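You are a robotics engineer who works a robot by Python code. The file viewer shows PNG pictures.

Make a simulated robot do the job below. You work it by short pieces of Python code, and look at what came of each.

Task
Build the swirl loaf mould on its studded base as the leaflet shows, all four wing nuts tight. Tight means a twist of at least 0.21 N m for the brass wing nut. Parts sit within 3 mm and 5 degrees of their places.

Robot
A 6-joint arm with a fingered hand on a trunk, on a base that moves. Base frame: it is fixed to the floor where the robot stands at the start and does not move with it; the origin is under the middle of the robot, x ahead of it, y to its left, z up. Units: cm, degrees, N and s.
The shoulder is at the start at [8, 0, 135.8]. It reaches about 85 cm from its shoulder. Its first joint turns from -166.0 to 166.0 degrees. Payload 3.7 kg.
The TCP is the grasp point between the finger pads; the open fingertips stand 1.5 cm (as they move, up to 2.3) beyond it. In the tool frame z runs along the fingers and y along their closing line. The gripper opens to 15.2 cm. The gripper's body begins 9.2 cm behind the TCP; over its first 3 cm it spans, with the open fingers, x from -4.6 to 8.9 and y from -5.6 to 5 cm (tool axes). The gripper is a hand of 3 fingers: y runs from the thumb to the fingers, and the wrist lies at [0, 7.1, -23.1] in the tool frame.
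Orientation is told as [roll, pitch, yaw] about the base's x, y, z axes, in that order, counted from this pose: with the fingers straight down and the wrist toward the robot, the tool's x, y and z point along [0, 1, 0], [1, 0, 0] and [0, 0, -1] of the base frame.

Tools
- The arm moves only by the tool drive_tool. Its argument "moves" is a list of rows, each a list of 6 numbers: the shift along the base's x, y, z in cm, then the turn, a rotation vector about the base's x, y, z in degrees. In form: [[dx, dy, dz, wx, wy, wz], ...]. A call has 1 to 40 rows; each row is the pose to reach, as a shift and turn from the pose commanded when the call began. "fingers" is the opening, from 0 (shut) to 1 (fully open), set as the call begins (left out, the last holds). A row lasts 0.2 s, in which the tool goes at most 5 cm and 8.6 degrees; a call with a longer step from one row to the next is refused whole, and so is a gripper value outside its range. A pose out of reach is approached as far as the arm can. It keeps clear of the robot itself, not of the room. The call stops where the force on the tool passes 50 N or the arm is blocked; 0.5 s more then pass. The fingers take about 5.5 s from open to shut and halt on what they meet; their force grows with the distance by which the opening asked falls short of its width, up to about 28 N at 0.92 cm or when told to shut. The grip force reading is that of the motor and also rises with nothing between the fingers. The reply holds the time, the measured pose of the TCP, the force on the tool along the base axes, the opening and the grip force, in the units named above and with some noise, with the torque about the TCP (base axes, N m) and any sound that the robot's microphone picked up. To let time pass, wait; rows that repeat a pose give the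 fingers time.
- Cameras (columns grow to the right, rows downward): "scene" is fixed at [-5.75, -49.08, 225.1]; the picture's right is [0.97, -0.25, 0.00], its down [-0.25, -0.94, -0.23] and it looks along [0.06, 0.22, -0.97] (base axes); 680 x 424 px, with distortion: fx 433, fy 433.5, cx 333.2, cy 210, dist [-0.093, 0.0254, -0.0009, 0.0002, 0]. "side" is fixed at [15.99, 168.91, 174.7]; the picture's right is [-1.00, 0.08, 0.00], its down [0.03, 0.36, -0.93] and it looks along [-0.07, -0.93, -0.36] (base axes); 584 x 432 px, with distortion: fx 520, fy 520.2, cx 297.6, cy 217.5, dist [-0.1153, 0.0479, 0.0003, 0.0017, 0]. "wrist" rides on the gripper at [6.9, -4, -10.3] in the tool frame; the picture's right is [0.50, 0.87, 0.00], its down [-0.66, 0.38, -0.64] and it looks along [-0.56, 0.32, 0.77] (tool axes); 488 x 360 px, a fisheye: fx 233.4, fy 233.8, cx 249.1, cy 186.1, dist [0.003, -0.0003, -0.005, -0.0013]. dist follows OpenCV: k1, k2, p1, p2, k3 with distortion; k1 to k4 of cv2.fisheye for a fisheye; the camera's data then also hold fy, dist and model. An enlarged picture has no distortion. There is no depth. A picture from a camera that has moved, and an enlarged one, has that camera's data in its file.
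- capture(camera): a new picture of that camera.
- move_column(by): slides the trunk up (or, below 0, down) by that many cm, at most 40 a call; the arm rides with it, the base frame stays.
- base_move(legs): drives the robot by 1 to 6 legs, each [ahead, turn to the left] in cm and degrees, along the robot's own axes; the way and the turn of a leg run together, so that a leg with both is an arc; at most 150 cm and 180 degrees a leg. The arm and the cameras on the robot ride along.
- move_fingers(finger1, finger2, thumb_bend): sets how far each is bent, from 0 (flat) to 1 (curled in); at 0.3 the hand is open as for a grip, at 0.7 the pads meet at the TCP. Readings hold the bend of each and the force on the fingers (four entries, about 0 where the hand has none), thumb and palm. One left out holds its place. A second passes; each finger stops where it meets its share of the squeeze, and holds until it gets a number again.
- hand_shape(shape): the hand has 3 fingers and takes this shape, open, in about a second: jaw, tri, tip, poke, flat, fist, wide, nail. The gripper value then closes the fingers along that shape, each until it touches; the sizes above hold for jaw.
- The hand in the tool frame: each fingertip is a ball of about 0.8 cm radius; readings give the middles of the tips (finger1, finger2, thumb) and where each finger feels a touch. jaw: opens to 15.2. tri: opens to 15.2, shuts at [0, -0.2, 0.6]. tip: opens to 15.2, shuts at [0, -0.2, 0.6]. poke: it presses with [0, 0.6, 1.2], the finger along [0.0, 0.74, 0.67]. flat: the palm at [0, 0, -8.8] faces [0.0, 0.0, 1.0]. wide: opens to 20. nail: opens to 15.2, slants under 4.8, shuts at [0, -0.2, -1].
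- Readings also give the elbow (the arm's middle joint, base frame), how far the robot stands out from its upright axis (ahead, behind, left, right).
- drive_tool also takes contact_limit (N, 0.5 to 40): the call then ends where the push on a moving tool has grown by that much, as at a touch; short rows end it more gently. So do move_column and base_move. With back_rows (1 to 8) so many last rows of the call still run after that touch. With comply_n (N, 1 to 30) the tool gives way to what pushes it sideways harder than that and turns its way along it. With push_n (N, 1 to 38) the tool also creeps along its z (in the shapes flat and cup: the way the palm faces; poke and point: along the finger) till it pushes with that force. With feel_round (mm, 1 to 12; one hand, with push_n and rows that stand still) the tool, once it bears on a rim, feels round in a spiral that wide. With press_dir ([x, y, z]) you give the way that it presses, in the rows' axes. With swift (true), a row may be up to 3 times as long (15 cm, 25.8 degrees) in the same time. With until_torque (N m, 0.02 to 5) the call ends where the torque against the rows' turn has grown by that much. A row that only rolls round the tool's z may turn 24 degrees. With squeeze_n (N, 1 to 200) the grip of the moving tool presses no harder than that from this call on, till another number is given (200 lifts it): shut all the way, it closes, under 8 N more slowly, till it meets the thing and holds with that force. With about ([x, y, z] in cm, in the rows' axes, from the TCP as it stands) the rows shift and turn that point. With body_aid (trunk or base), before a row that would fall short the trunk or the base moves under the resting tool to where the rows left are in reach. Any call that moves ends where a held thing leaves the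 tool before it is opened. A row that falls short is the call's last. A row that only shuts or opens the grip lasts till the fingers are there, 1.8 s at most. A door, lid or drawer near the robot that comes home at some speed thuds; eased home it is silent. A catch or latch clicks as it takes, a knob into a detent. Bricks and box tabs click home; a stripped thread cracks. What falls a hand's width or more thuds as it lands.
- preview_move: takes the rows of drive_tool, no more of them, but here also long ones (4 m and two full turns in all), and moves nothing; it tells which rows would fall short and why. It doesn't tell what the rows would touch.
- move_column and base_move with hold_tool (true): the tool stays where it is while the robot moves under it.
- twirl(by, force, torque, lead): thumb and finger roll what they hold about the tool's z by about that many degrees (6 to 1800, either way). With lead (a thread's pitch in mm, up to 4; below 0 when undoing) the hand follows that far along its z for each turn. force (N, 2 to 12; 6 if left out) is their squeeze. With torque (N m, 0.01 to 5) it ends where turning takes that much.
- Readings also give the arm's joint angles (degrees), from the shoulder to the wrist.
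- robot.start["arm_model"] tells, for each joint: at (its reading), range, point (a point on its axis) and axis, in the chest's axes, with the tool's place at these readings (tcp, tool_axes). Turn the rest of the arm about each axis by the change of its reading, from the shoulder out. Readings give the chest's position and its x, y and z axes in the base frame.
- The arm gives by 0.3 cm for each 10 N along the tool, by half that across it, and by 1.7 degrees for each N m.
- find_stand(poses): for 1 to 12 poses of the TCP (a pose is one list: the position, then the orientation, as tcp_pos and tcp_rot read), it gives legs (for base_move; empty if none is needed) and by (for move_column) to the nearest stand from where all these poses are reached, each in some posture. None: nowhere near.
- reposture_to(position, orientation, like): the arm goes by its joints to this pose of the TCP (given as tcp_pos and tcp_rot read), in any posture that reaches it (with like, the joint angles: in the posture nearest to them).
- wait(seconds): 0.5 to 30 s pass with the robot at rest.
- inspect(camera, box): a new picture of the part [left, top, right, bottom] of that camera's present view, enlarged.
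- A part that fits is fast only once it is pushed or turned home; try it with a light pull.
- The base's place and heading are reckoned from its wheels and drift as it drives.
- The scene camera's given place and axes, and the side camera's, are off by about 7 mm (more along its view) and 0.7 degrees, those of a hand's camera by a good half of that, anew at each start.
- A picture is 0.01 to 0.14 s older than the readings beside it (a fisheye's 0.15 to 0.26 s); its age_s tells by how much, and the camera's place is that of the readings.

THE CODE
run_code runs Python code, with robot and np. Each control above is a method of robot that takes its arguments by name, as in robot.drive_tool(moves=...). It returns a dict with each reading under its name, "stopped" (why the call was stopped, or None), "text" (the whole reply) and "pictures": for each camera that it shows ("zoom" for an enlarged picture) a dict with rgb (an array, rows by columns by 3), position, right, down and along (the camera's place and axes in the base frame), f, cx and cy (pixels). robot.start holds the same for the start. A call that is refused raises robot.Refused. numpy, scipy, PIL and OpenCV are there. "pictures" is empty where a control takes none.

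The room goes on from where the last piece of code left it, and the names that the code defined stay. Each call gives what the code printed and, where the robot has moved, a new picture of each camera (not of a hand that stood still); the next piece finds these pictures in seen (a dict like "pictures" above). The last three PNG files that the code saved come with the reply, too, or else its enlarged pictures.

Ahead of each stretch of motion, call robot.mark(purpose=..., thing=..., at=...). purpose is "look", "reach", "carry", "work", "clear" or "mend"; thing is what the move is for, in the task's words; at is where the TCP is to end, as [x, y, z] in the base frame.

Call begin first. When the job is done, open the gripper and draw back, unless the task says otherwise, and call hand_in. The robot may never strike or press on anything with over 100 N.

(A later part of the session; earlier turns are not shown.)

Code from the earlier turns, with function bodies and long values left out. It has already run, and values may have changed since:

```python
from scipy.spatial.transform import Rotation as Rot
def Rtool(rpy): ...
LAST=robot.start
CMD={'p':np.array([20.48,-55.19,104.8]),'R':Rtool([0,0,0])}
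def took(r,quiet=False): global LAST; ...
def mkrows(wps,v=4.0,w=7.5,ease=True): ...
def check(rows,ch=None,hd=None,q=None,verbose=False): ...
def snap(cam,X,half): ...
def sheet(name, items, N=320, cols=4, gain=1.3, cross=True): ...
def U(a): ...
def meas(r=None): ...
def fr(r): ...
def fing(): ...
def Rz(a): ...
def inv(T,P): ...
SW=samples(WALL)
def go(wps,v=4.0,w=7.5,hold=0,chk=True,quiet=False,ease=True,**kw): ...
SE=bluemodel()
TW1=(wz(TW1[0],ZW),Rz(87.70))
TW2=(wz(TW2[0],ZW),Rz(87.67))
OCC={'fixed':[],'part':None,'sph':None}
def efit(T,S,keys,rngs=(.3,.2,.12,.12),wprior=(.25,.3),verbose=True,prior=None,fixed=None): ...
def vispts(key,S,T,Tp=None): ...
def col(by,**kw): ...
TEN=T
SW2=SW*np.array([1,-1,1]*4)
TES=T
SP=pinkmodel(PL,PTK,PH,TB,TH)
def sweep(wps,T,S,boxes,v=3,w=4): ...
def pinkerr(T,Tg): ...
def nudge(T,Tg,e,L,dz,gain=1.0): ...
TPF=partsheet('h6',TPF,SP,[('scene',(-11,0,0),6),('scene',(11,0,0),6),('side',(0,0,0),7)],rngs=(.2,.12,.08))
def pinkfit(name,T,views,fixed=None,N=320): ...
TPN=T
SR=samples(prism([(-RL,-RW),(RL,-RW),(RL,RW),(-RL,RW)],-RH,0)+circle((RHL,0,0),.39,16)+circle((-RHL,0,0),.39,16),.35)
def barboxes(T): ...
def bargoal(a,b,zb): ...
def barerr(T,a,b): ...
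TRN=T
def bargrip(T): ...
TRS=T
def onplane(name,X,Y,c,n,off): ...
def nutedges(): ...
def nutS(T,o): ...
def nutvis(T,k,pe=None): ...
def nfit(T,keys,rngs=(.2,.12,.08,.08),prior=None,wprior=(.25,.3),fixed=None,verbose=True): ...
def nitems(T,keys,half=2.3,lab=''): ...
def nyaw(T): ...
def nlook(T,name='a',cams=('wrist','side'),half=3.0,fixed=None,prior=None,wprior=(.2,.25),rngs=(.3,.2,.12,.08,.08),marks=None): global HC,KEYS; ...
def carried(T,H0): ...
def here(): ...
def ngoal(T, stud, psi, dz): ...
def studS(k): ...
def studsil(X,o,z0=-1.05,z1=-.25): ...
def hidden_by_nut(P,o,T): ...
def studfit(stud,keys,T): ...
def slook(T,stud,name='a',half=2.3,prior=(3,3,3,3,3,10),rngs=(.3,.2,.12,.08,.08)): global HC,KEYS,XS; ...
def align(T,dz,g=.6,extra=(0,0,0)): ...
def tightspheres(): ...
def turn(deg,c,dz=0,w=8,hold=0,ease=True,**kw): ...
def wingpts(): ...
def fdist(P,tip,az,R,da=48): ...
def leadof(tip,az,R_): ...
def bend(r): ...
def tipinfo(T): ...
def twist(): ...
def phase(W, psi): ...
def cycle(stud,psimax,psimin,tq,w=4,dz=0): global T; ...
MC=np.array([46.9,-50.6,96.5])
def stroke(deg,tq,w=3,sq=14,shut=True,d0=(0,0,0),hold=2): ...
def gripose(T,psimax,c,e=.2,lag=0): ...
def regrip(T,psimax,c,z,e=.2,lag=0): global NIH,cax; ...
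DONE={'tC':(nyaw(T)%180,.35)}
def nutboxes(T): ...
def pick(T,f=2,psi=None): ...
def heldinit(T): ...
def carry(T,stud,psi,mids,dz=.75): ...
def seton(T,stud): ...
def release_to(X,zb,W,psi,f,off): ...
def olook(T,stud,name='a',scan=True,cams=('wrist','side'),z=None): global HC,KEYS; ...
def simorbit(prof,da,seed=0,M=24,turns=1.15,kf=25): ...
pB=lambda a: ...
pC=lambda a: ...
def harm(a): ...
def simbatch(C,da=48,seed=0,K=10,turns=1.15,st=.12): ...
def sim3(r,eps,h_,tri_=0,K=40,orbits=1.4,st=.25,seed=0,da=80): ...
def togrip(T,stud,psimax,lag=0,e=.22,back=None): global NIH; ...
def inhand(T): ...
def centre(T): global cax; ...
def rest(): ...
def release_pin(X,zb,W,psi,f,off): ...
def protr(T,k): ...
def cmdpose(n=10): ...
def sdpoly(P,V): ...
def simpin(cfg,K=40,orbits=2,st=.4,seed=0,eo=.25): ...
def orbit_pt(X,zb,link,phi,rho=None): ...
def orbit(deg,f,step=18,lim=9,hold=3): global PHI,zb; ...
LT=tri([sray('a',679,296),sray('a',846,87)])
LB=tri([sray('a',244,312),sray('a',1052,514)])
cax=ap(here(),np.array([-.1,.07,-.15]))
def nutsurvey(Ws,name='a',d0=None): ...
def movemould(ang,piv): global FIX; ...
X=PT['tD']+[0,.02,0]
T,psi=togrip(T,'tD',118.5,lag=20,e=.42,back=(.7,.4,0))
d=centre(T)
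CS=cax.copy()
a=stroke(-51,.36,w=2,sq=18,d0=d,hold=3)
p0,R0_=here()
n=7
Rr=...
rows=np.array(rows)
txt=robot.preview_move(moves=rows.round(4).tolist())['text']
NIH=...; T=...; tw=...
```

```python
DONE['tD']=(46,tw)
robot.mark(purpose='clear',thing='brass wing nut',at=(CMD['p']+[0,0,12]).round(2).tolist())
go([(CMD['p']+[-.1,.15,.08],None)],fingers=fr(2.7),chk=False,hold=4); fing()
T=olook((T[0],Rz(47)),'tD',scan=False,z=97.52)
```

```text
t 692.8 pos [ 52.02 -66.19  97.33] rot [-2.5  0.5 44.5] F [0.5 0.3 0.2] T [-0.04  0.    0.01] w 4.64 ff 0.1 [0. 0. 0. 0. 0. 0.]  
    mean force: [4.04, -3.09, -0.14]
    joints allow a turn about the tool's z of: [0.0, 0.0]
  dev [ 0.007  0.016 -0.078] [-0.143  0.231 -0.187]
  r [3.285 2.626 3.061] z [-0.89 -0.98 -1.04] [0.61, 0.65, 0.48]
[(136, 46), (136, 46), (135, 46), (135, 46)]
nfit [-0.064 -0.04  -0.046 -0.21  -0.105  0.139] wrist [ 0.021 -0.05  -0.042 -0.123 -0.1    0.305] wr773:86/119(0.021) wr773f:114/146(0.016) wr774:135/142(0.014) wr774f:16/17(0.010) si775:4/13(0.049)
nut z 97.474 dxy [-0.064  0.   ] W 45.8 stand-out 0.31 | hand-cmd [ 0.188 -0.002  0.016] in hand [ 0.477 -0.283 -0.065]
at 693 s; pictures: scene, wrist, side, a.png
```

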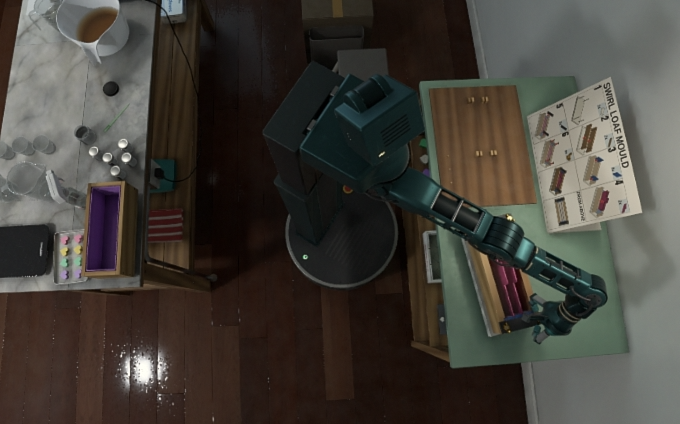

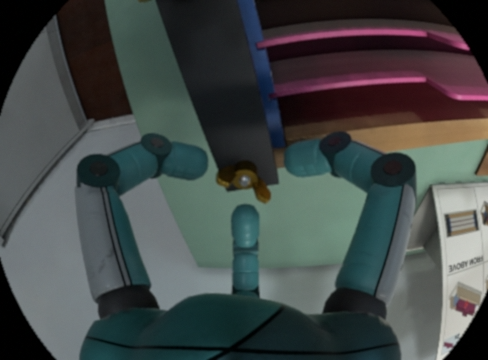

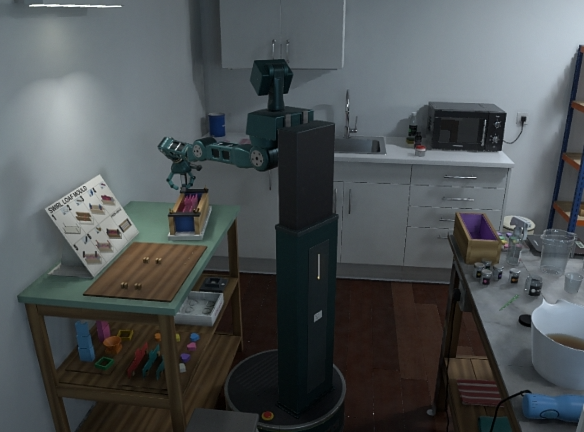

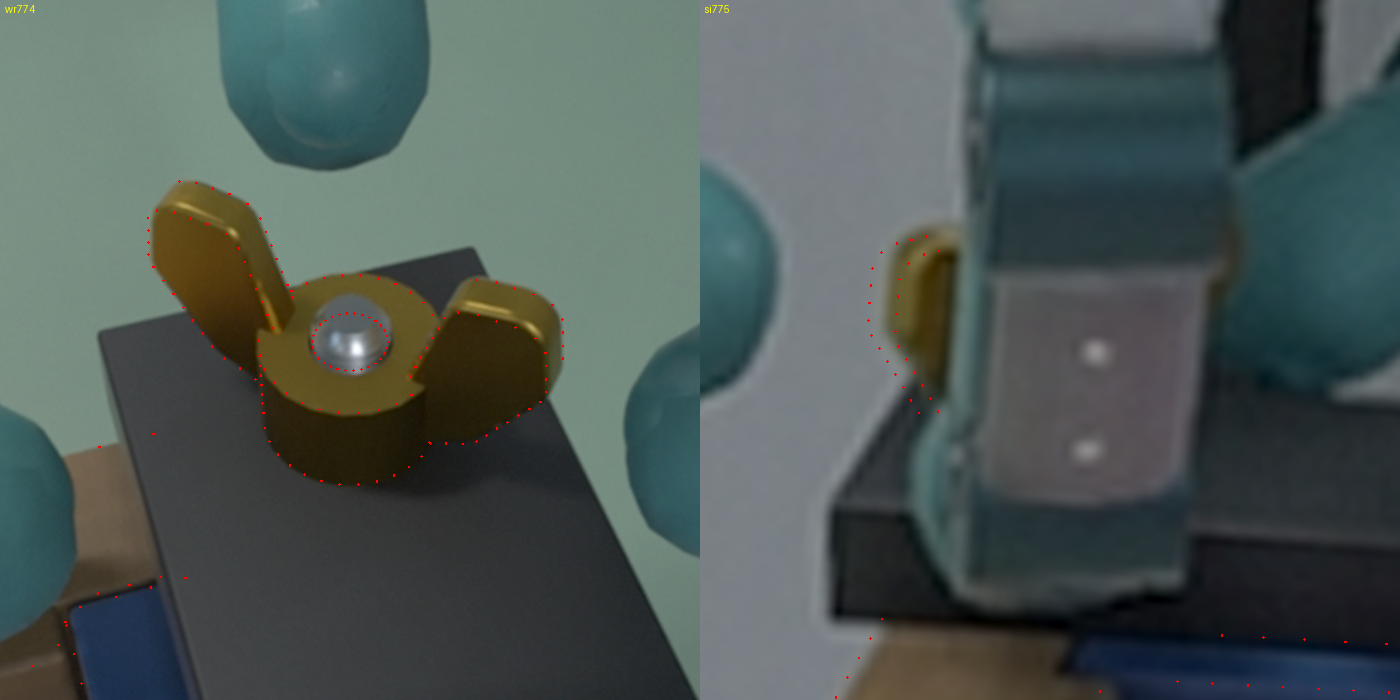

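```python
col(20); print(LAST['chest position'])
NS=nutsurvey({'tA':43,'tB':127,'tC':93,'tD':46})
sheet('b',[('','wrist',MC,19),('','side',MC-[0,0,3],14)],N=700,cols=2,cross=False)
```

```text
t 695.9 pos [ 52.16 -66.24 117.31] rot [-2.6  0.5 44.5] F [-0.3 -0.5  0.3] T [-0.01 -0.01  0.01] w 3.91 ff 0.1 [0.1 0.  0.1 0.1 0.  0. ]  
[7.09, -12.99, 145.74]
nfit [ 0.022  0.003  0.019 -0.001  0.     0.223] wrist [0. 0. 0. 0. 0. 0.] sc776:112/148(0.021) si777:109/133(0.015)
tA [ 0.022  0.003 -1.15 ] W 43.2
nfit [ 0.062 -0.084  0.006 -0.     0.    -0.393] wrist [0. 0. 0. 0. 0. 0.] si779:96/122(0.018)
tB [ 0.062 -0.084 -1.164] W 126.6
nfit [-0.181  0.024  0.045  0.    -0.     0.105] wrist [0. 0. 0. 0. 0. 0.] sc780:111/146(0.021) si781:75/111(0.019)
tC [-0.181  0.024 -1.124] W 93.1
nfit [-0.177 -0.056  0.027 -0.    -0.     0.49 ] wrist [0. 0. 0. 0. 0. 0.] sc782:102/147(0.019) si783:83/118(0.019)
tD [-0.177 -0.056 -1.148] W 46.5
at 696 s; pictures: scene, wrist, side, a.png, b.png
```

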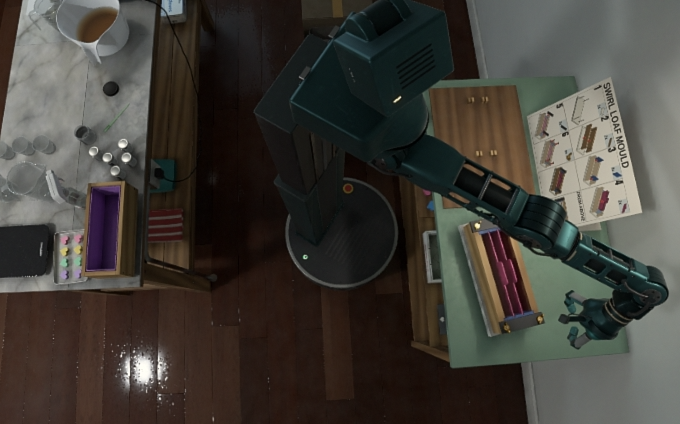

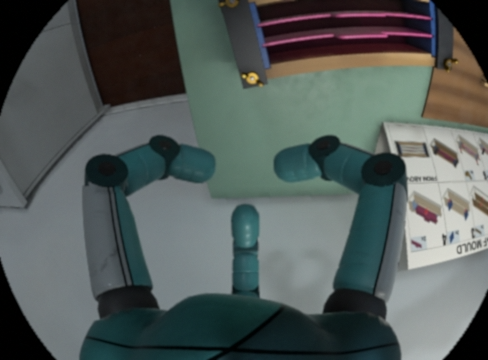

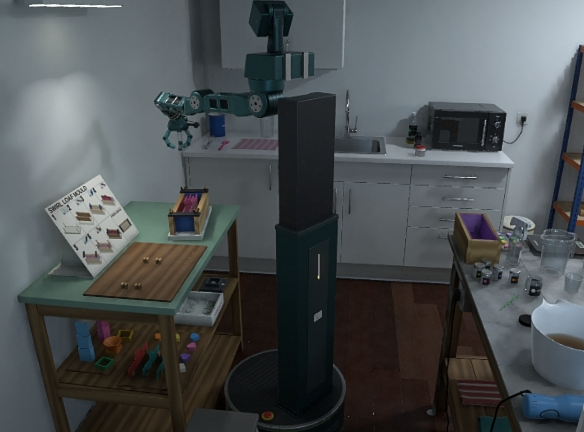

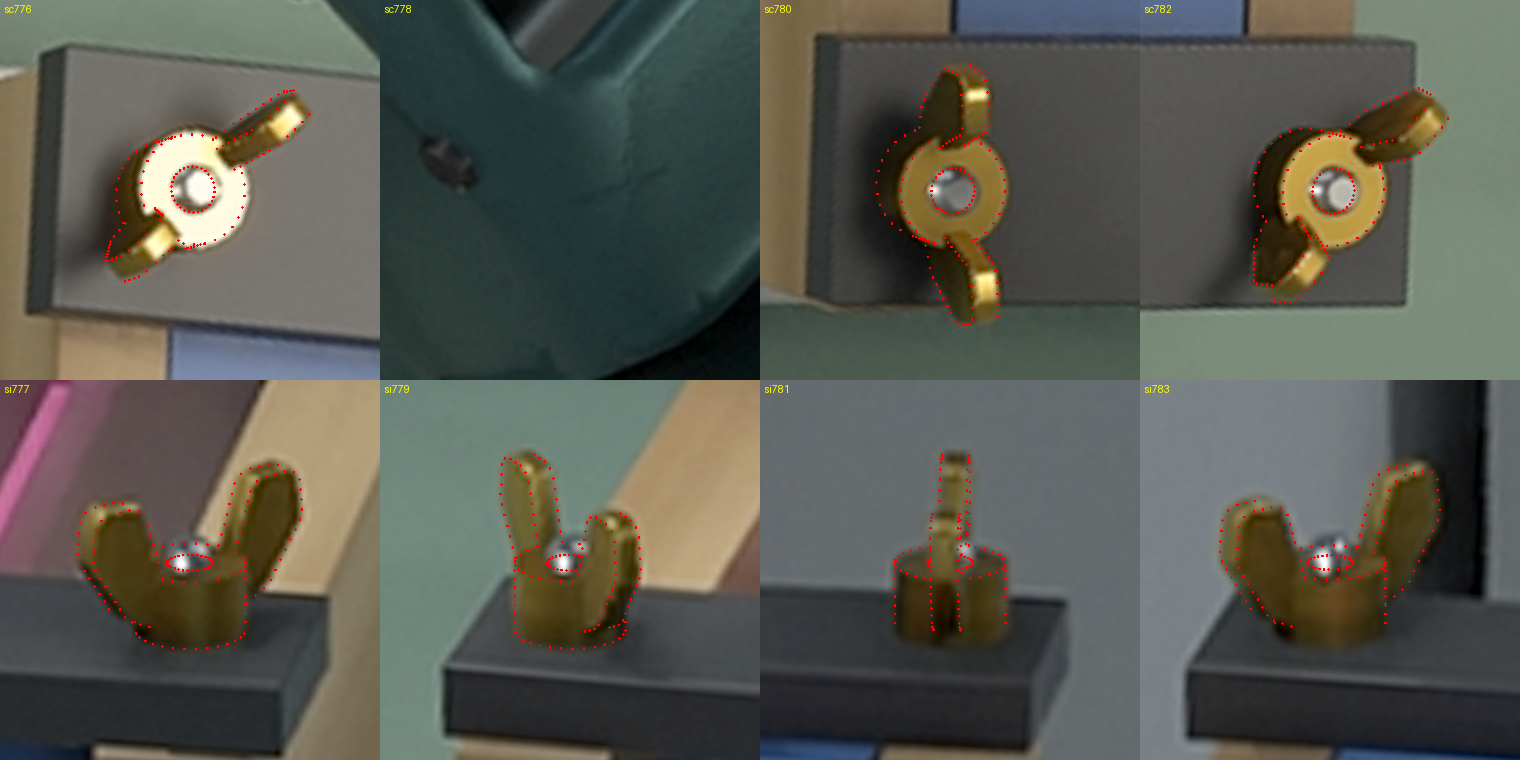

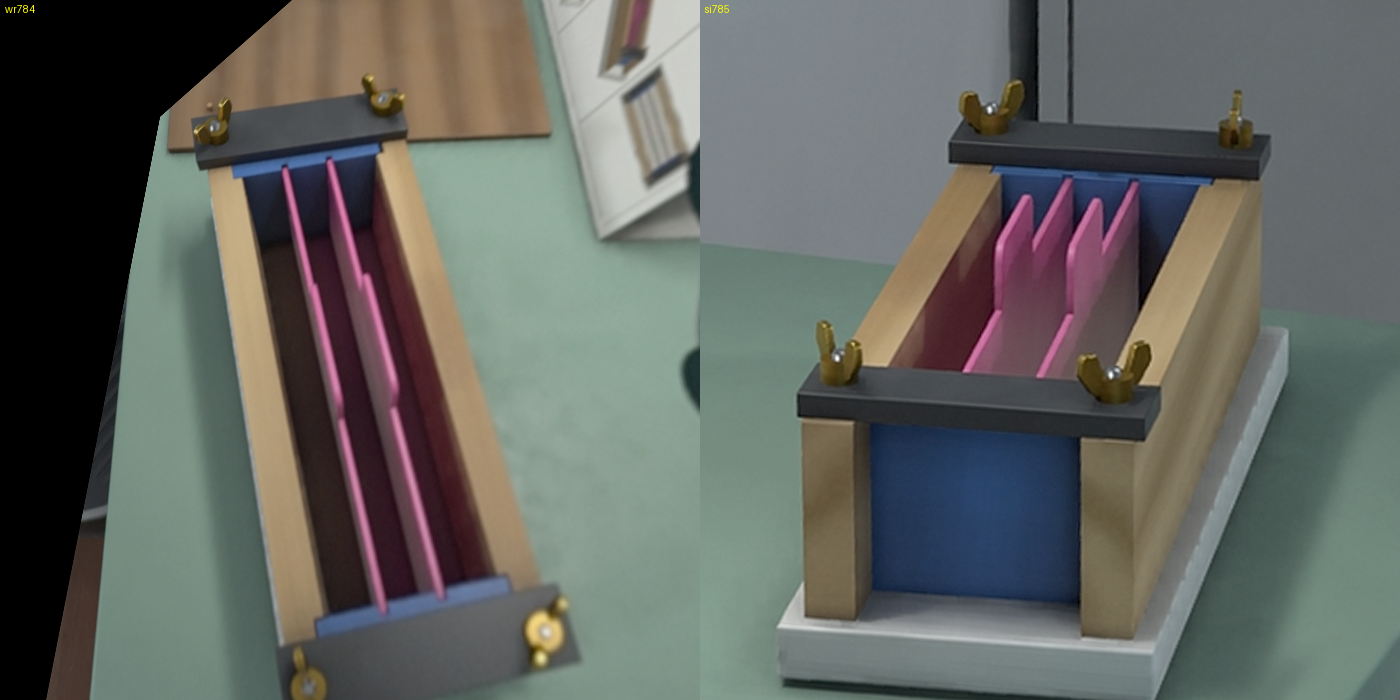

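```python
Pb=np.array([24.,-66,119]); WPS=[([39,-68,118.5],[0,0,45]),(Pb,[0,0,45])]
rows=mkrows(WPS); txt=robot.preview_move(moves=rows.round(4).tolist())['text']; print(txt)
if txt.startswith('every'):
    robot.mark(purpose='clear',thing='swirl loaf mould',at=Pb.tolist())
    go(WPS,v=2.5,fingers=1,squeeze_n=200); fing()
movemould(.13,np.r_[46.5,-35.,0])
NS=nutsurvey({'tA':43,'tB':127,'tC':93,'tD':46})
S4=np.array([NS[k_][0] for k_ in('tA','tB','tC','tD')]); Cc=S4.mean(0); ax_=(S4[0]+S4[1]-S4[2]-S4[3]); yawM=np.degrees(np.arctan2(ax_[1],ax_[0]))-90; FM=(np.r_[Cc[:2],0],Rz(yawM)); print(Cc,yawM)
keys=[snap('scene',MC+[0,y_,-1],9) for y_ in(-12,0,12)]+[snap('side',MC+[0,0,-2],11)]
OCC['part']=None
for nm_,S_,T_ in(('wall1',SW,TW1),('wall2',SW2,TW2),('blueN',SE,TEN),('blueS',SE,TES),('pinkF',SP,TPF),('pinkN',SP,TPN),('barN',SR,TRN),('barS',SR,TRS)):
    T1=efit(T_,S_,keys,rngs=(.25,.15,.1,.08),prior=[.3,.3,.3,1,1,1]); print(nm_,'in stud frame',inv(FM,T1[0]).round(2),'rpy',Rot.from_matrix(FM[1].T@T1[1]).as_euler('xyz',degrees=True).round(1))
sheet('b',[('','scene',MC,21),('','scene',(LT[0]+LB[0])/2+21*U(-101.5),27)],N=800,cols=2,cross=False)
```

```text
would fall short: row 8 (row 8: joint 5 at its end (1 is at the shoulder); short by 1.1 cm and 0.0 degrees; no clear posture reaches the last pose from here; it does with the base -10.0 cm ahead and 0.0 to the left; it does with the tool turned by [-11.0, 11.0, 0.0] degrees about the base axes; with body_aid the robot looks for a place from which the rows are in reach)
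fingertips at the last pose, as now bent (base frame): [[23.3, -63.3, 120.0], [26.7, -66.7, 120.0], [22.1, -67.9, 120.0]]
nfit [ 0.02  -0.02   0.019 -0.001  0.001  0.137] wrist [0. 0. 0. 0. 0. 0.] sc786:109/146(0.021) si787:114/137(0.016)
tA [ 0.02 -0.02 -1.15] W 43.1
nfit [ 0.067 -0.059  0.004 -0.     0.    -0.355] wrist [0. 0. 0. 0. 0. 0.] si789:93/124(0.017)
tB [ 0.067 -0.059 -1.166] W 126.6
nfit [-0.008 -0.019  0.029 -0.    -0.     0.286] wrist [0. 0. 0. 0. 0. 0.] sc790:120/148(0.021) si791:81/110(0.015)
tC [-0.008 -0.019 -1.14 ] W 93.3
nfit [ 0.012 -0.031  0.028 -0.    -0.     0.284] wrist [0. 0. 0. 0. 0. 0.] sc792:110/146(0.019) si793:86/118(0.017)
tD [ 0.012 -0.031 -1.147] W 46.3
[ 46.973 -50.619  97.5  ] -2.308173113616874
efit [ 0.151  0.087  0.04   0.014 -0.342  0.384] wrist [0. 0. 0. 0. 0. 0.] sc794:60/60(0.004) sc795:90/90(0.005) sc796:69/76(0.012) si797:151/162(0.008)
wall1 in stud frame [-5.22  0.04 96.55] rpy [-0.3 -0.  90.4]
efit [ 0.161 -0.07   0.041  0.029 -0.532 -0.038] wrist [0. 0. 0. 0. 0. 0.] sc794:65/67(0.008) sc795:86/87(0.009) sc796:39/39(0.019) si797:143/159(0.005)
wall2 in stud frame [ 5.28  0.06 96.55] rpy [-0.5 -0.  90.1]
efit [-0.027  0.015  0.063 -0.372 -0.097 -0.625] wrist [0. 0. 0. 0. 0. 0.] sc796:70/74(0.005) si797:24/25(0.003)
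blueN in stud frame [-0.21 13.47 96.57] rpy [-0.4 -0.1  0.5]
efit [ 0.175 -0.015 -0.062  0.668 -0.119 -0.739] wrist [0. 0. 0. 0. 0. 0.] sc794:49/49(0.005) si797:37/45(0.016)
blueS in stud frame [  0.12 -13.41  96.44] rpy [  -0.7    0.1 -179.6]
efit [ 0.113  0.015  0.101  0.29  -4.787  0.36 ] wrist [0. 0. 0. 0. 0. 0.] sc794:57/60(0.011) sc795:103/111(0.010) sc796:66/67(0.014) si797:94/100(0.006)
pinkF in stud frame [ 1.34 -0.   96.42] rpy [-5.7 -0.5 90.6]
efit [ 0.08  -0.054 -0.013  0.058  0.347  0.227] wrist [0. 0. 0. 0. 0. 0.] sc794:67/67(0.008) sc795:115/116(0.007) sc796:63/64(0.012) si797:115/119(0.007)
pinkN in stud frame [-1.46 -0.04 96.31] rpy [ 0.3  0.  90.5]
efit [-0.099 -0.027 -0.046 -1.057  0.14  -1.714] wrist [0. 0. 0. 0. 0. 0.] sc796:84/91(0.008) si797:116/163(0.025)
barN in stud frame [-0.12 15.34 97.49] rpy [-0.6 -0.1 -1.4]
efit [ 0.18   0.153 -0.081  0.853 -0.232  0.179] wrist [0. 0. 0. 0. 0. 0.] sc794:146/172(0.007) si797:96/109(0.017)
barS in stud frame [  0.1  -15.23  97.54] rpy [ 1.1  0.1 -0.1]
at 696 s; pictures: scene, wrist, side, a.png, b.png
```

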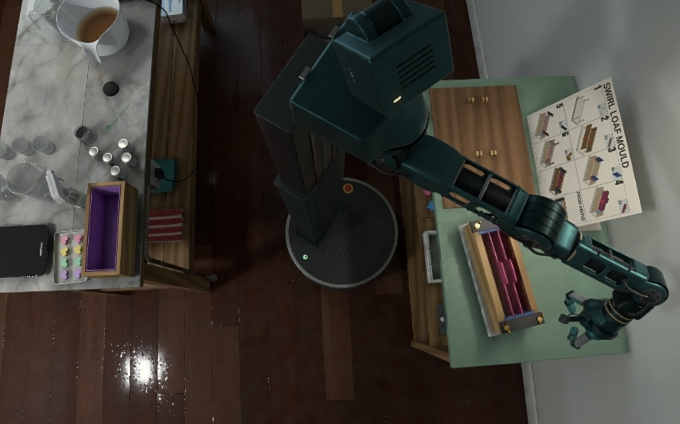

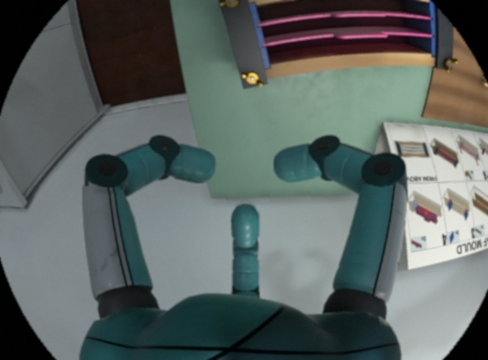

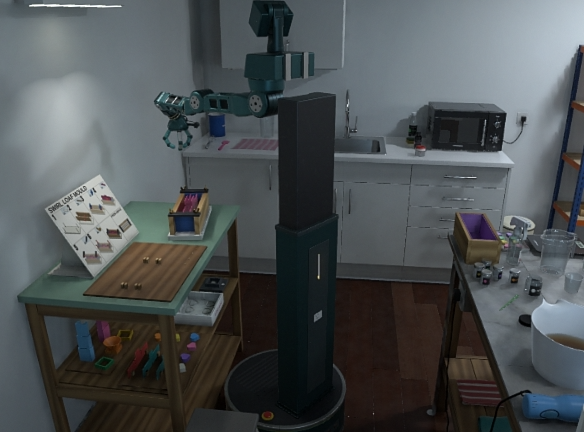

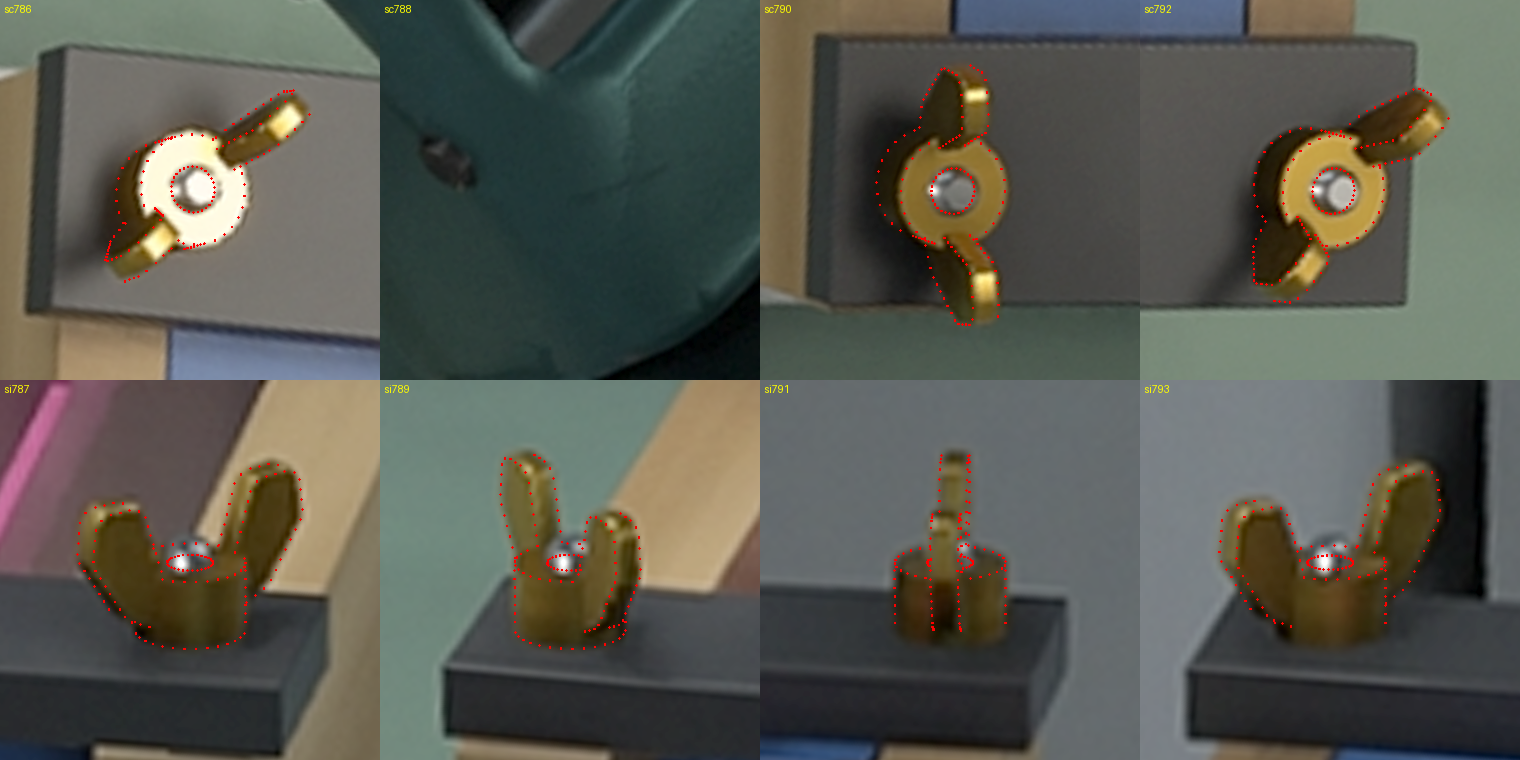

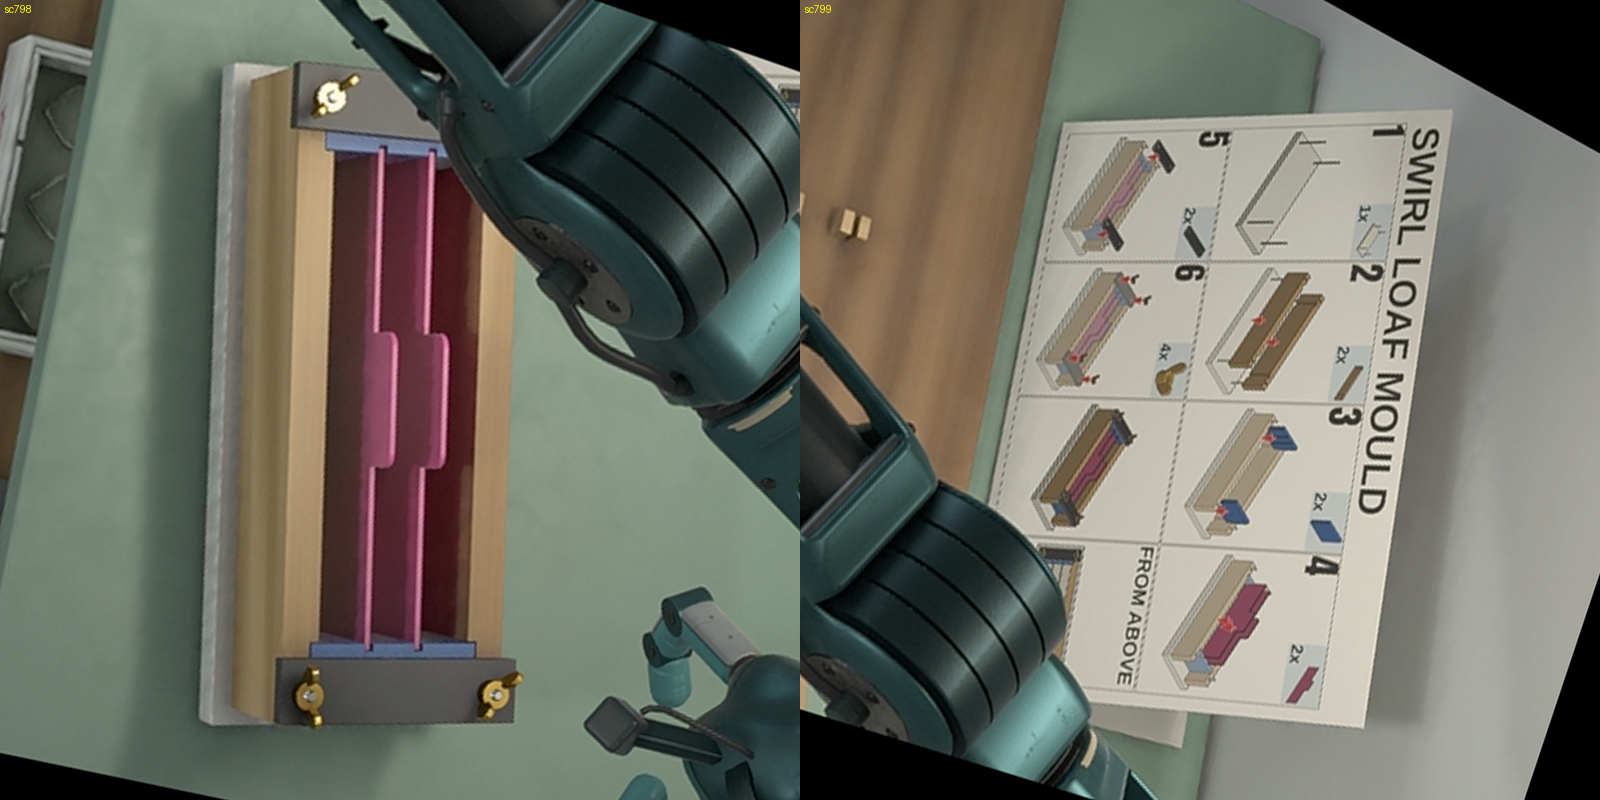

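```python
Pb=np.array([22.,-72,117.5]); WPS=[([38,-71,117.4],[0,0,54]),(Pb,[0,0,62])]
rows=mkrows(WPS); txt=robot.preview_move(moves=rows.round(4).tolist())['text']; print(txt)
if txt.startswith('every'):
    robot.mark(purpose='clear',thing='swirl loaf mould',at=Pb.tolist())
    go(WPS,v=2.0,fingers=1,squeeze_n=200); fing()
NS=nutsurvey({'tA':43,'tB':127,'tC':93,'tD':46})
S4=np.array([NS[k_][0] for k_ in('tA','tB','tC','tD')]); Cc=S4.mean(0); ax_=(S4[0]+S4[1]-S4[2]-S4[3]); yawM=np.degrees(np.arctan2(ax_[1],ax_[0]))-90; FM=(np.r_[Cc[:2],0],Rz(yawM)); print(Cc,yawM,inv(FM,S4).round(2))
keys=[snap('scene',MC+[0,y_,-1],9) for y_ in(-12,0,12)]+[snap('side',MC+[0,0,-2],11)]; FITS={}
for nm_,S_,T_ in(('wall1',SW,TW1),('wall2',SW2,TW2),('blueN',SE,TEN),('blueS',SE,TES),('pinkF',SP,(TPF[0]+[.15,0,0],TPN[1])),('pinkN',SP,TPN),('barN',SR,TRN),('barS',SR,TRS)):
    T1=efit(T_,S_,keys,rngs=(.2,.15,.1,.08),prior=[.3,.3,.3,1,1,1]); FITS[nm_]=(S_,T1); print(nm_,'in stud frame',inv(FM,T1[0]).round(2),'rpy',Rot.from_matrix(FM[1].T@T1[1]).as_euler('xyz',degrees=True).round(1))
sheet('b',[('',k_,c_,h_,np.vstack([vispts(k_,S_,T1) for S_,T1 in FITS.values()])) for k_,c_,h_ in zip(keys,[MC+[0,-12,0],MC,MC+[0,12,0],MC-[0,0,2]],(8,8,8,11))],N=640,cols=2,cross=False)
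```

```text
every row is in reach
fingertips at the last pose, as now bent (base frame): [[20.6, -69.6, 118.5], [24.8, -71.9, 118.5], [20.8, -74.4, 118.5]]
row 0 [ 51.1 -66.7 117.4] [ -1.  84.   0.   2. -40. -85. -86.] 0.06
row 1 [ 49.2 -67.6 117.4] [  1.  84.   0.   2. -40. -84. -89.] 0.48
row 2 [ 47.2 -68.4 117.4] [  3.  84.   0.   2. -40. -84. -92.] 0.9
row 3 [ 45.3 -69.2 117.4] [  5.  84.   0.   2. -40. -83. -96.] 1.32
row 4 [ 43.4 -69.8 117.4] [  7.  84.   0.   2. -39. -82. -99.] 1.77
row 5 [ 41.4 -70.4 117.4] [   8.   84.    0.    2.  -39.  -81. -102.] 2.26
row 6 [ 39.4 -70.8 117.4] [  10.   84.    0.    2.  -38.  -80. -105.] 2.81
row 7 [ 37.4 -71.1 117.4] [  12.   84.    0.    2.  -38.  -80. -108.] 3.43
row 8 [ 35.4 -71.3 117.4] [  14.   84.    0.    2.  -37.  -79. -111.] 4.05
row 9 [ 33.4 -71.5 117.4] [  16.   84.    0.    2.  -36.  -78. -114.] 4.64
row 10 [ 31.3 -71.6 117.4] [  18.   84.    0.    2.  -35.  -78. -117.] 5.2
row 11 [ 29.3 -71.8 117.4] [  21.   84.    0.    2.  -34.  -77. -121.] 5.73
row 12 [ 27.2 -71.9 117.5] [  23.   84.    0.    2.  -33.  -76. -124.] 6.24
row 13 [ 25.1 -72.  117.5] [  25.   84.    0.    2.  -31.  -76. -127.] 6.71
row 14 [ 23.1 -72.  117.5] [  28.   84.    0.    2.  -30.  -75. -131.] 7.15
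row 15 [ 22.  -72.  117.5] [  29.   84.    0.    2.  -29.  -74. -132.] 7.36
  j3 min 2 j5 min -85 j6 -132..-86 elbow z min 146
Traceback (most recent call last):
  File "code244", line 5, in <module>
    go(WPS,v=2.0,fingers=1,squeeze_n=200); fing()
    ~~^^^^^^^^^^^^^^^^^^^^^^^^^^^^^^^^^^^
  File "code41", line 6, in go
    if chk and abs(rows).max()>.01 and not check(rows): raise RuntimeError('path out of reach')
                                                        ^^^^^^^^^^^^^^^^^^^^^^^^^^^^^^^^^^^^^^^
RuntimeError: path out of reach
at 696 s; pictures: scene, wrist, side
```

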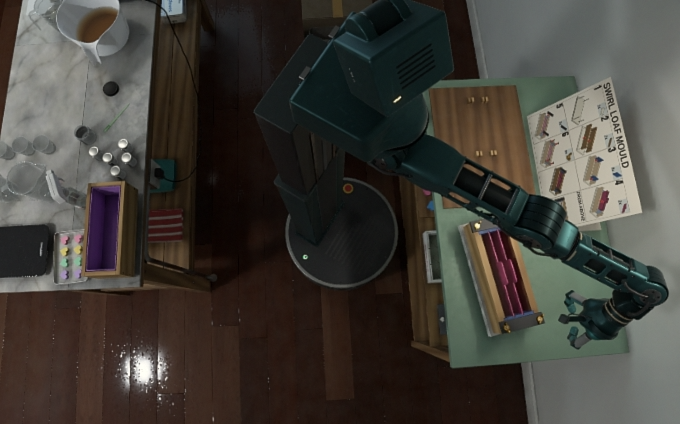

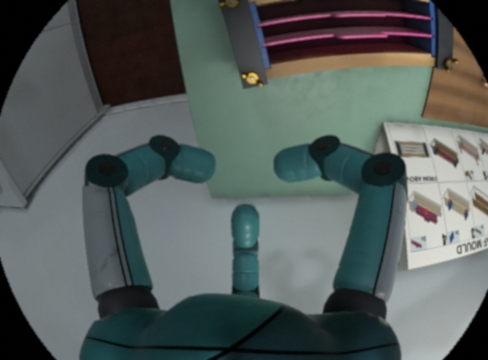

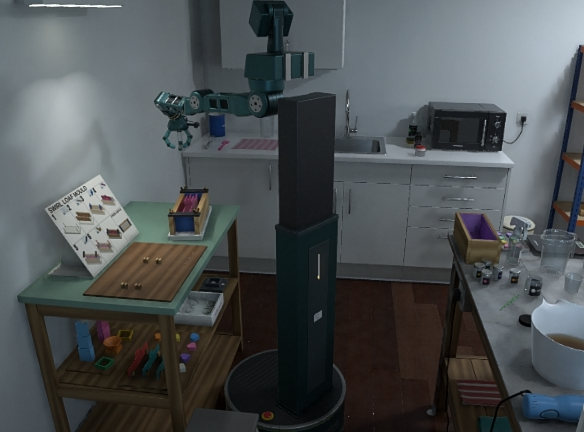

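```python
q=np.array(LAST['joint angles']); print(q); q[3]+=25; q[1]-=12
assert check(rows,q=q)
robot.mark(purpose='clear',thing='swirl loaf mould',at=Pb.tolist())
go(WPS,v=2.0,fingers=1,squeeze_n=200,chk=False); fing()
NS=nutsurvey({'tA':43,'tB':127,'tC':93,'tD':46})
S4=np.array([NS[k_][0] for k_ in('tA','tB','tC','tD')]); Cc=S4.mean(0); ax_=(S4[0]+S4[1]-S4[2]-S4[3]); yawM=np.degrees(np.arctan2(ax_[1],ax_[0]))-90; FM=(np.r_[Cc[:2],0],Rz(yawM)); print(Cc,yawM,inv(FM,S4).round(2))
keys=[snap('scene',MC+[0,y_,-1],9) for y_ in(-12,0,12)]+[snap('side',MC+[0,0,-2],11)]; FITS={}
for nm_,S_,T_ in(('wall1',SW,TW1),('wall2',SW2,TW2),('blueN',SE,TEN),('blueS',SE,TES),('pinkF',SP,(TPF[0]+[.15,0,0],TPN[1])),('pinkN',SP,TPN),('barN',SR,TRN),('barS',SR,TRS)):
    T1=efit(T_,S_,keys,rngs=(.2,.15,.1,.08),prior=[.3,.3,.3,1,1,1]); FITS[nm_]=(S_,T1); print(nm_,'in stud frame',inv(FM,T1[0]).round(2),'rpy',Rot.from_matrix(FM[1].T@T1[1]).as_euler('xyz',degrees=True).round(1))
sheet('b',[('',k_,c_,h_,np.vstack([vispts(k_,S_,T1) for S_,T1 in FITS.values()])) for k_,c_,h_ in zip(keys,[MC+[0,-12,0],MC,MC+[0,12,0],MC-[0,0,2]],(8,8,8,11))],N=640,cols=2,cross=False)
```

```text
[ -2.4  79.2   0.   13.1 -40.6 -91.  -88.3]
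  j3 min 31 j5 min -101 j6 -150..-98 elbow z min 125
t 699.4 pos [ 22.09 -71.89 117.51] rot [-0.2  0.3 61.9] F [ 0.4 -0.2 -0.1] T [-0.01  0.02  0.01] w 15.11 ff 0.1 [0.  0.1 0.1 0.1 0.  0. ]  
    joints allow a turn about the tool's z of: [40.0, -20.0]
  dev [0.084 0.095 0.091] [-0.344 -0.026 -0.109]
  r [8.464 8.42  8.42 ] z [0.63 0.62 0.61] [0.3, 0.3, 0.31]
nfit [ 0.019 -0.021  0.02  -0.001  0.     0.21 ] wrist [0. 0. 0. 0. 0. 0.] sc800:111/148(0.022) si801:110/136(0.015)
tA [ 0.019 -0.021 -1.149] W 43.2
nfit [ 0.047 -0.029  0.011 -0.     0.    -0.02 ] wrist [0. 0. 0. 0. 0. 0.] sc802:98/147(0.023) si803:86/129(0.021)
tB [ 0.047 -0.029 -1.159] W 127.0
nfit [-0.001 -0.108  0.008 -0.    -0.    -0.028] wrist [0. 0. 0. 0. 0. 0.] si805:81/116(0.017)
tC [-0.001 -0.108 -1.162] W 93.0
nfit [ 0.011 -0.029  0.031 -0.    -0.     0.201] wrist [0. 0. 0. 0. 0. 0.] sc806:111/146(0.019) si807:89/121(0.016)
tD [ 0.011 -0.029 -1.144] W 46.2
[ 46.969 -50.633  97.497] -2.278312236640474 [[ -5.22  15.36  97.5 ]
 [  5.22  15.36  97.49]
 [ -5.21 -15.4   97.49]
 [  5.21 -15.31  97.51]]
efit [ 0.15   0.084  0.043  0.006 -0.364  0.383] wrist [0. 0. 0. 0. 0. 0.] sc808:28/28(0.004) sc809:79/79(0.004) sc810:69/75(0.012) si811:151/162(0.007)
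wall1 in stud frame [-5.22  0.06 96.55] rpy [-0.4 -0.  90.3]
efit [ 0.159 -0.072  0.04   0.031 -0.598 -0.015] wrist [0. 0. 0. 0. 0. 0.] sc808:64/67(0.008) sc809:89/89(0.008) sc810:61/61(0.016) si811:140/160(0.006)
wall2 in stud frame [ 5.28  0.07 96.55] rpy [-0.6 -0.1 90.1]
efit [-0.022  0.015  0.062 -0.366 -0.126 -0.648] wrist [0. 0. 0. 0. 0. 0.] sc810:85/89(0.005) si811:24/24(0.003)
blueN in stud frame [-0.19 13.49 96.57] rpy [-0.4 -0.1  0.5]
efit [ 0.2   -0.016 -0.057  0.077 -0.058 -0.801] wrist [0. 0. 0. 0. 0. 0.] sc808:46/50(0.006) si811:39/46(0.017)
blueS in stud frame [  0.14 -13.4   96.45] rpy [  -0.1    0.1 -179.7]
efit [ 0.009  0.01  -0.003  0.086  0.358  0.139] wrist [0. 0. 0. 0. 0. 0.] sc808:61/62(0.009) sc809:115/117(0.006) sc810:67/68(0.014) si811:113/118(0.009)
pinkF in stud frame [ 1.39  0.01 96.32] rpy [ 0.3 -0.  90.4]
efit [ 0.079 -0.053 -0.009  0.08   0.344  0.237] wrist [0. 0. 0. 0. 0. 0.] sc808:67/67(0.008) sc809:115/117(0.007) sc810:63/64(0.013) si811:115/118(0.007)
pinkN in stud frame [-1.46 -0.02 96.32] rpy [ 0.3 -0.  90.5]
efit [-0.105 -0.011 -0.043 -1.199  0.203 -1.517] wrist [0. 0. 0. 0. 0. 0.] sc810:165/175(0.015) si811:112/157(0.025)
barN in stud frame [-0.11 15.37 97.49] rpy [-0.8 -0.1 -1.2]
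efit [ 0.179  0.156 -0.075  0.684 -0.221  0.151] wrist [0. 0. 0. 0. 0. 0.] sc808:80/93(0.007) si811:97/112(0.018)
barS in stud frame [  0.09 -15.21  97.54] rpy [ 1.   0.1 -0.2]
at 699 s; pictures: scene, wrist, side, a.png, b.png
```

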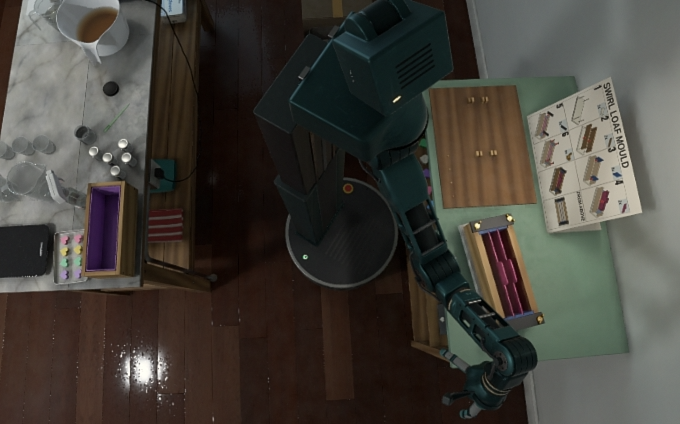

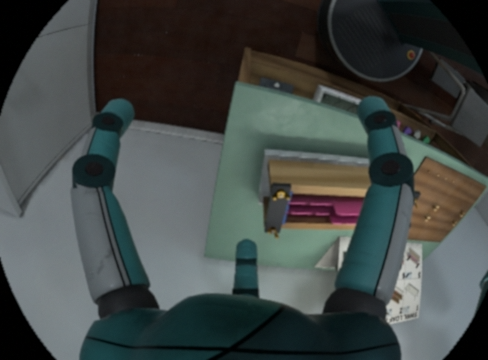

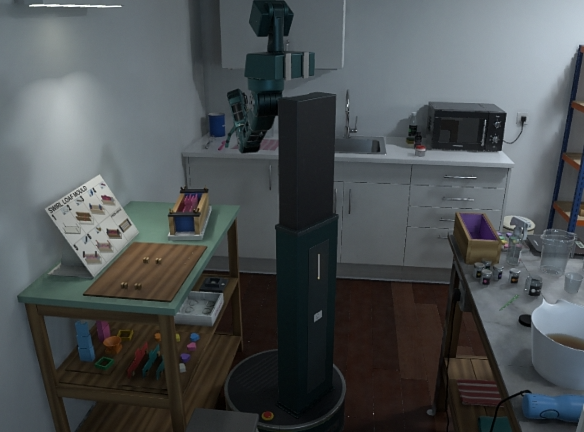

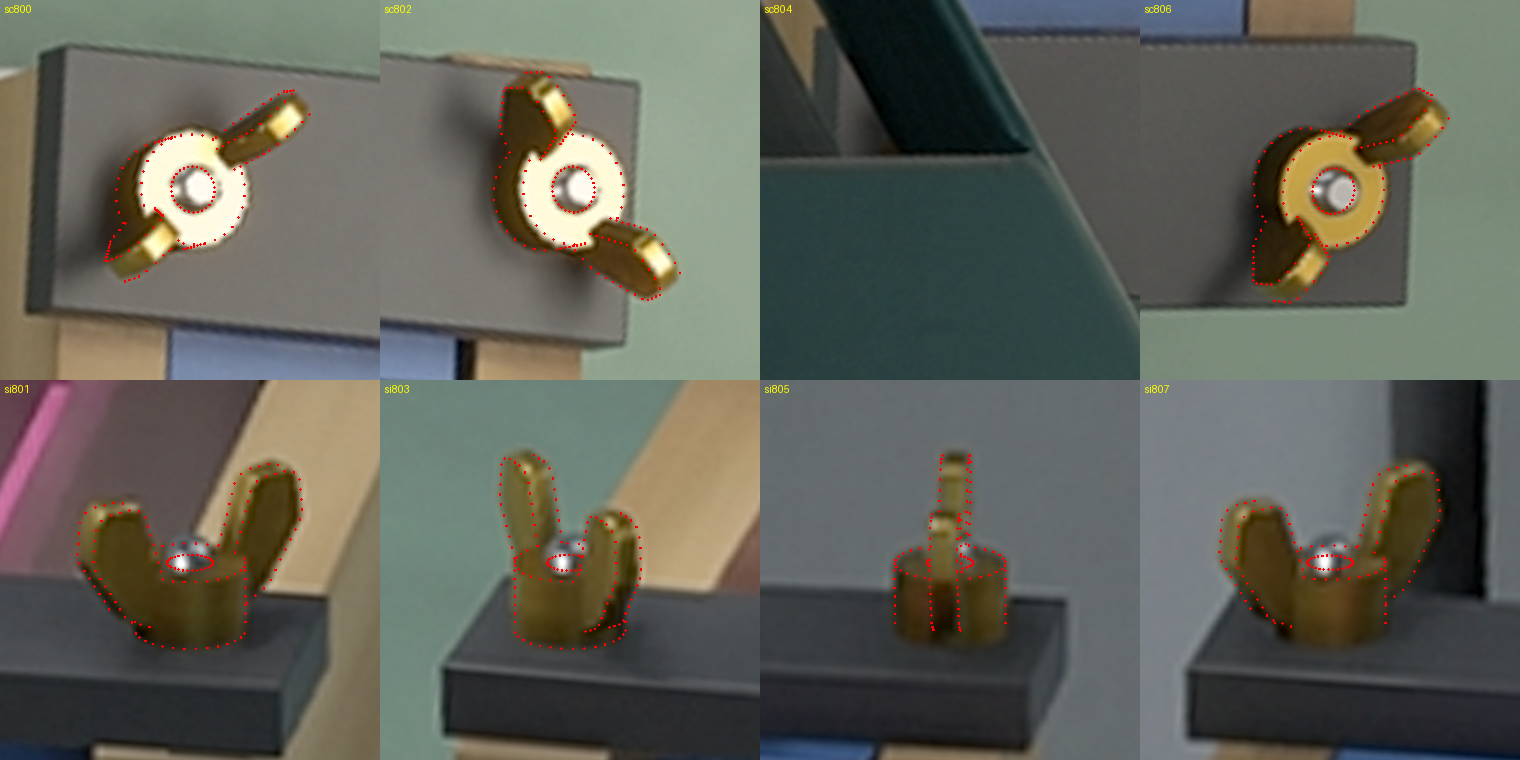

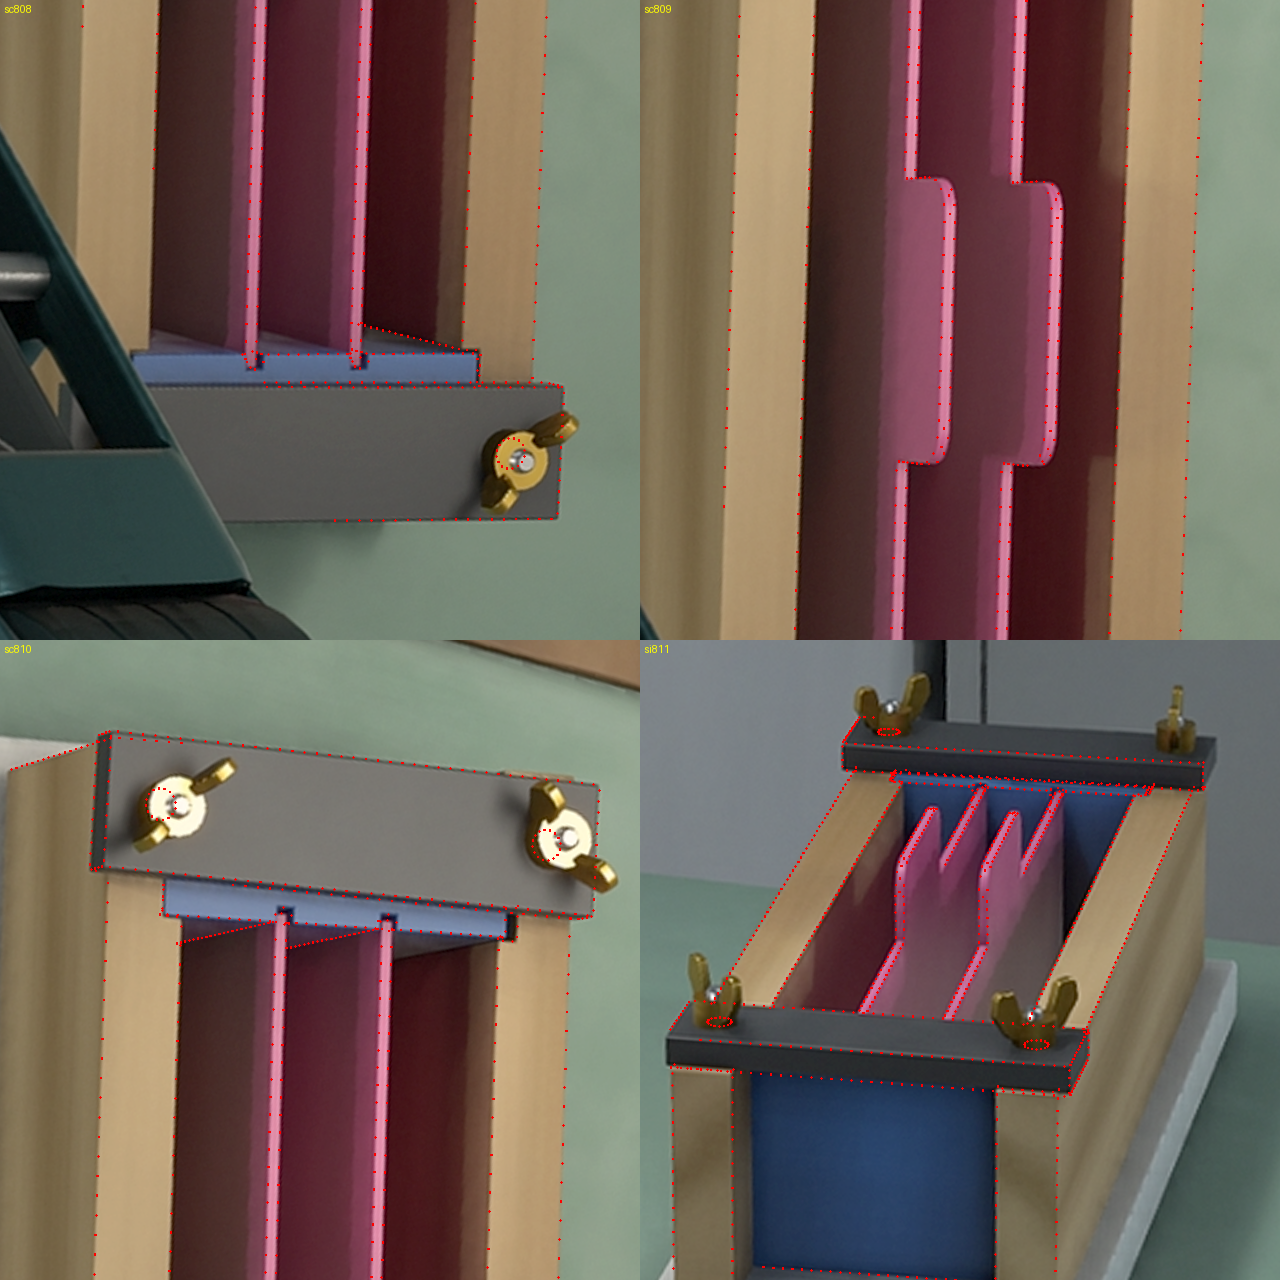

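Request:
hand_in()

```text
Handed in.
```

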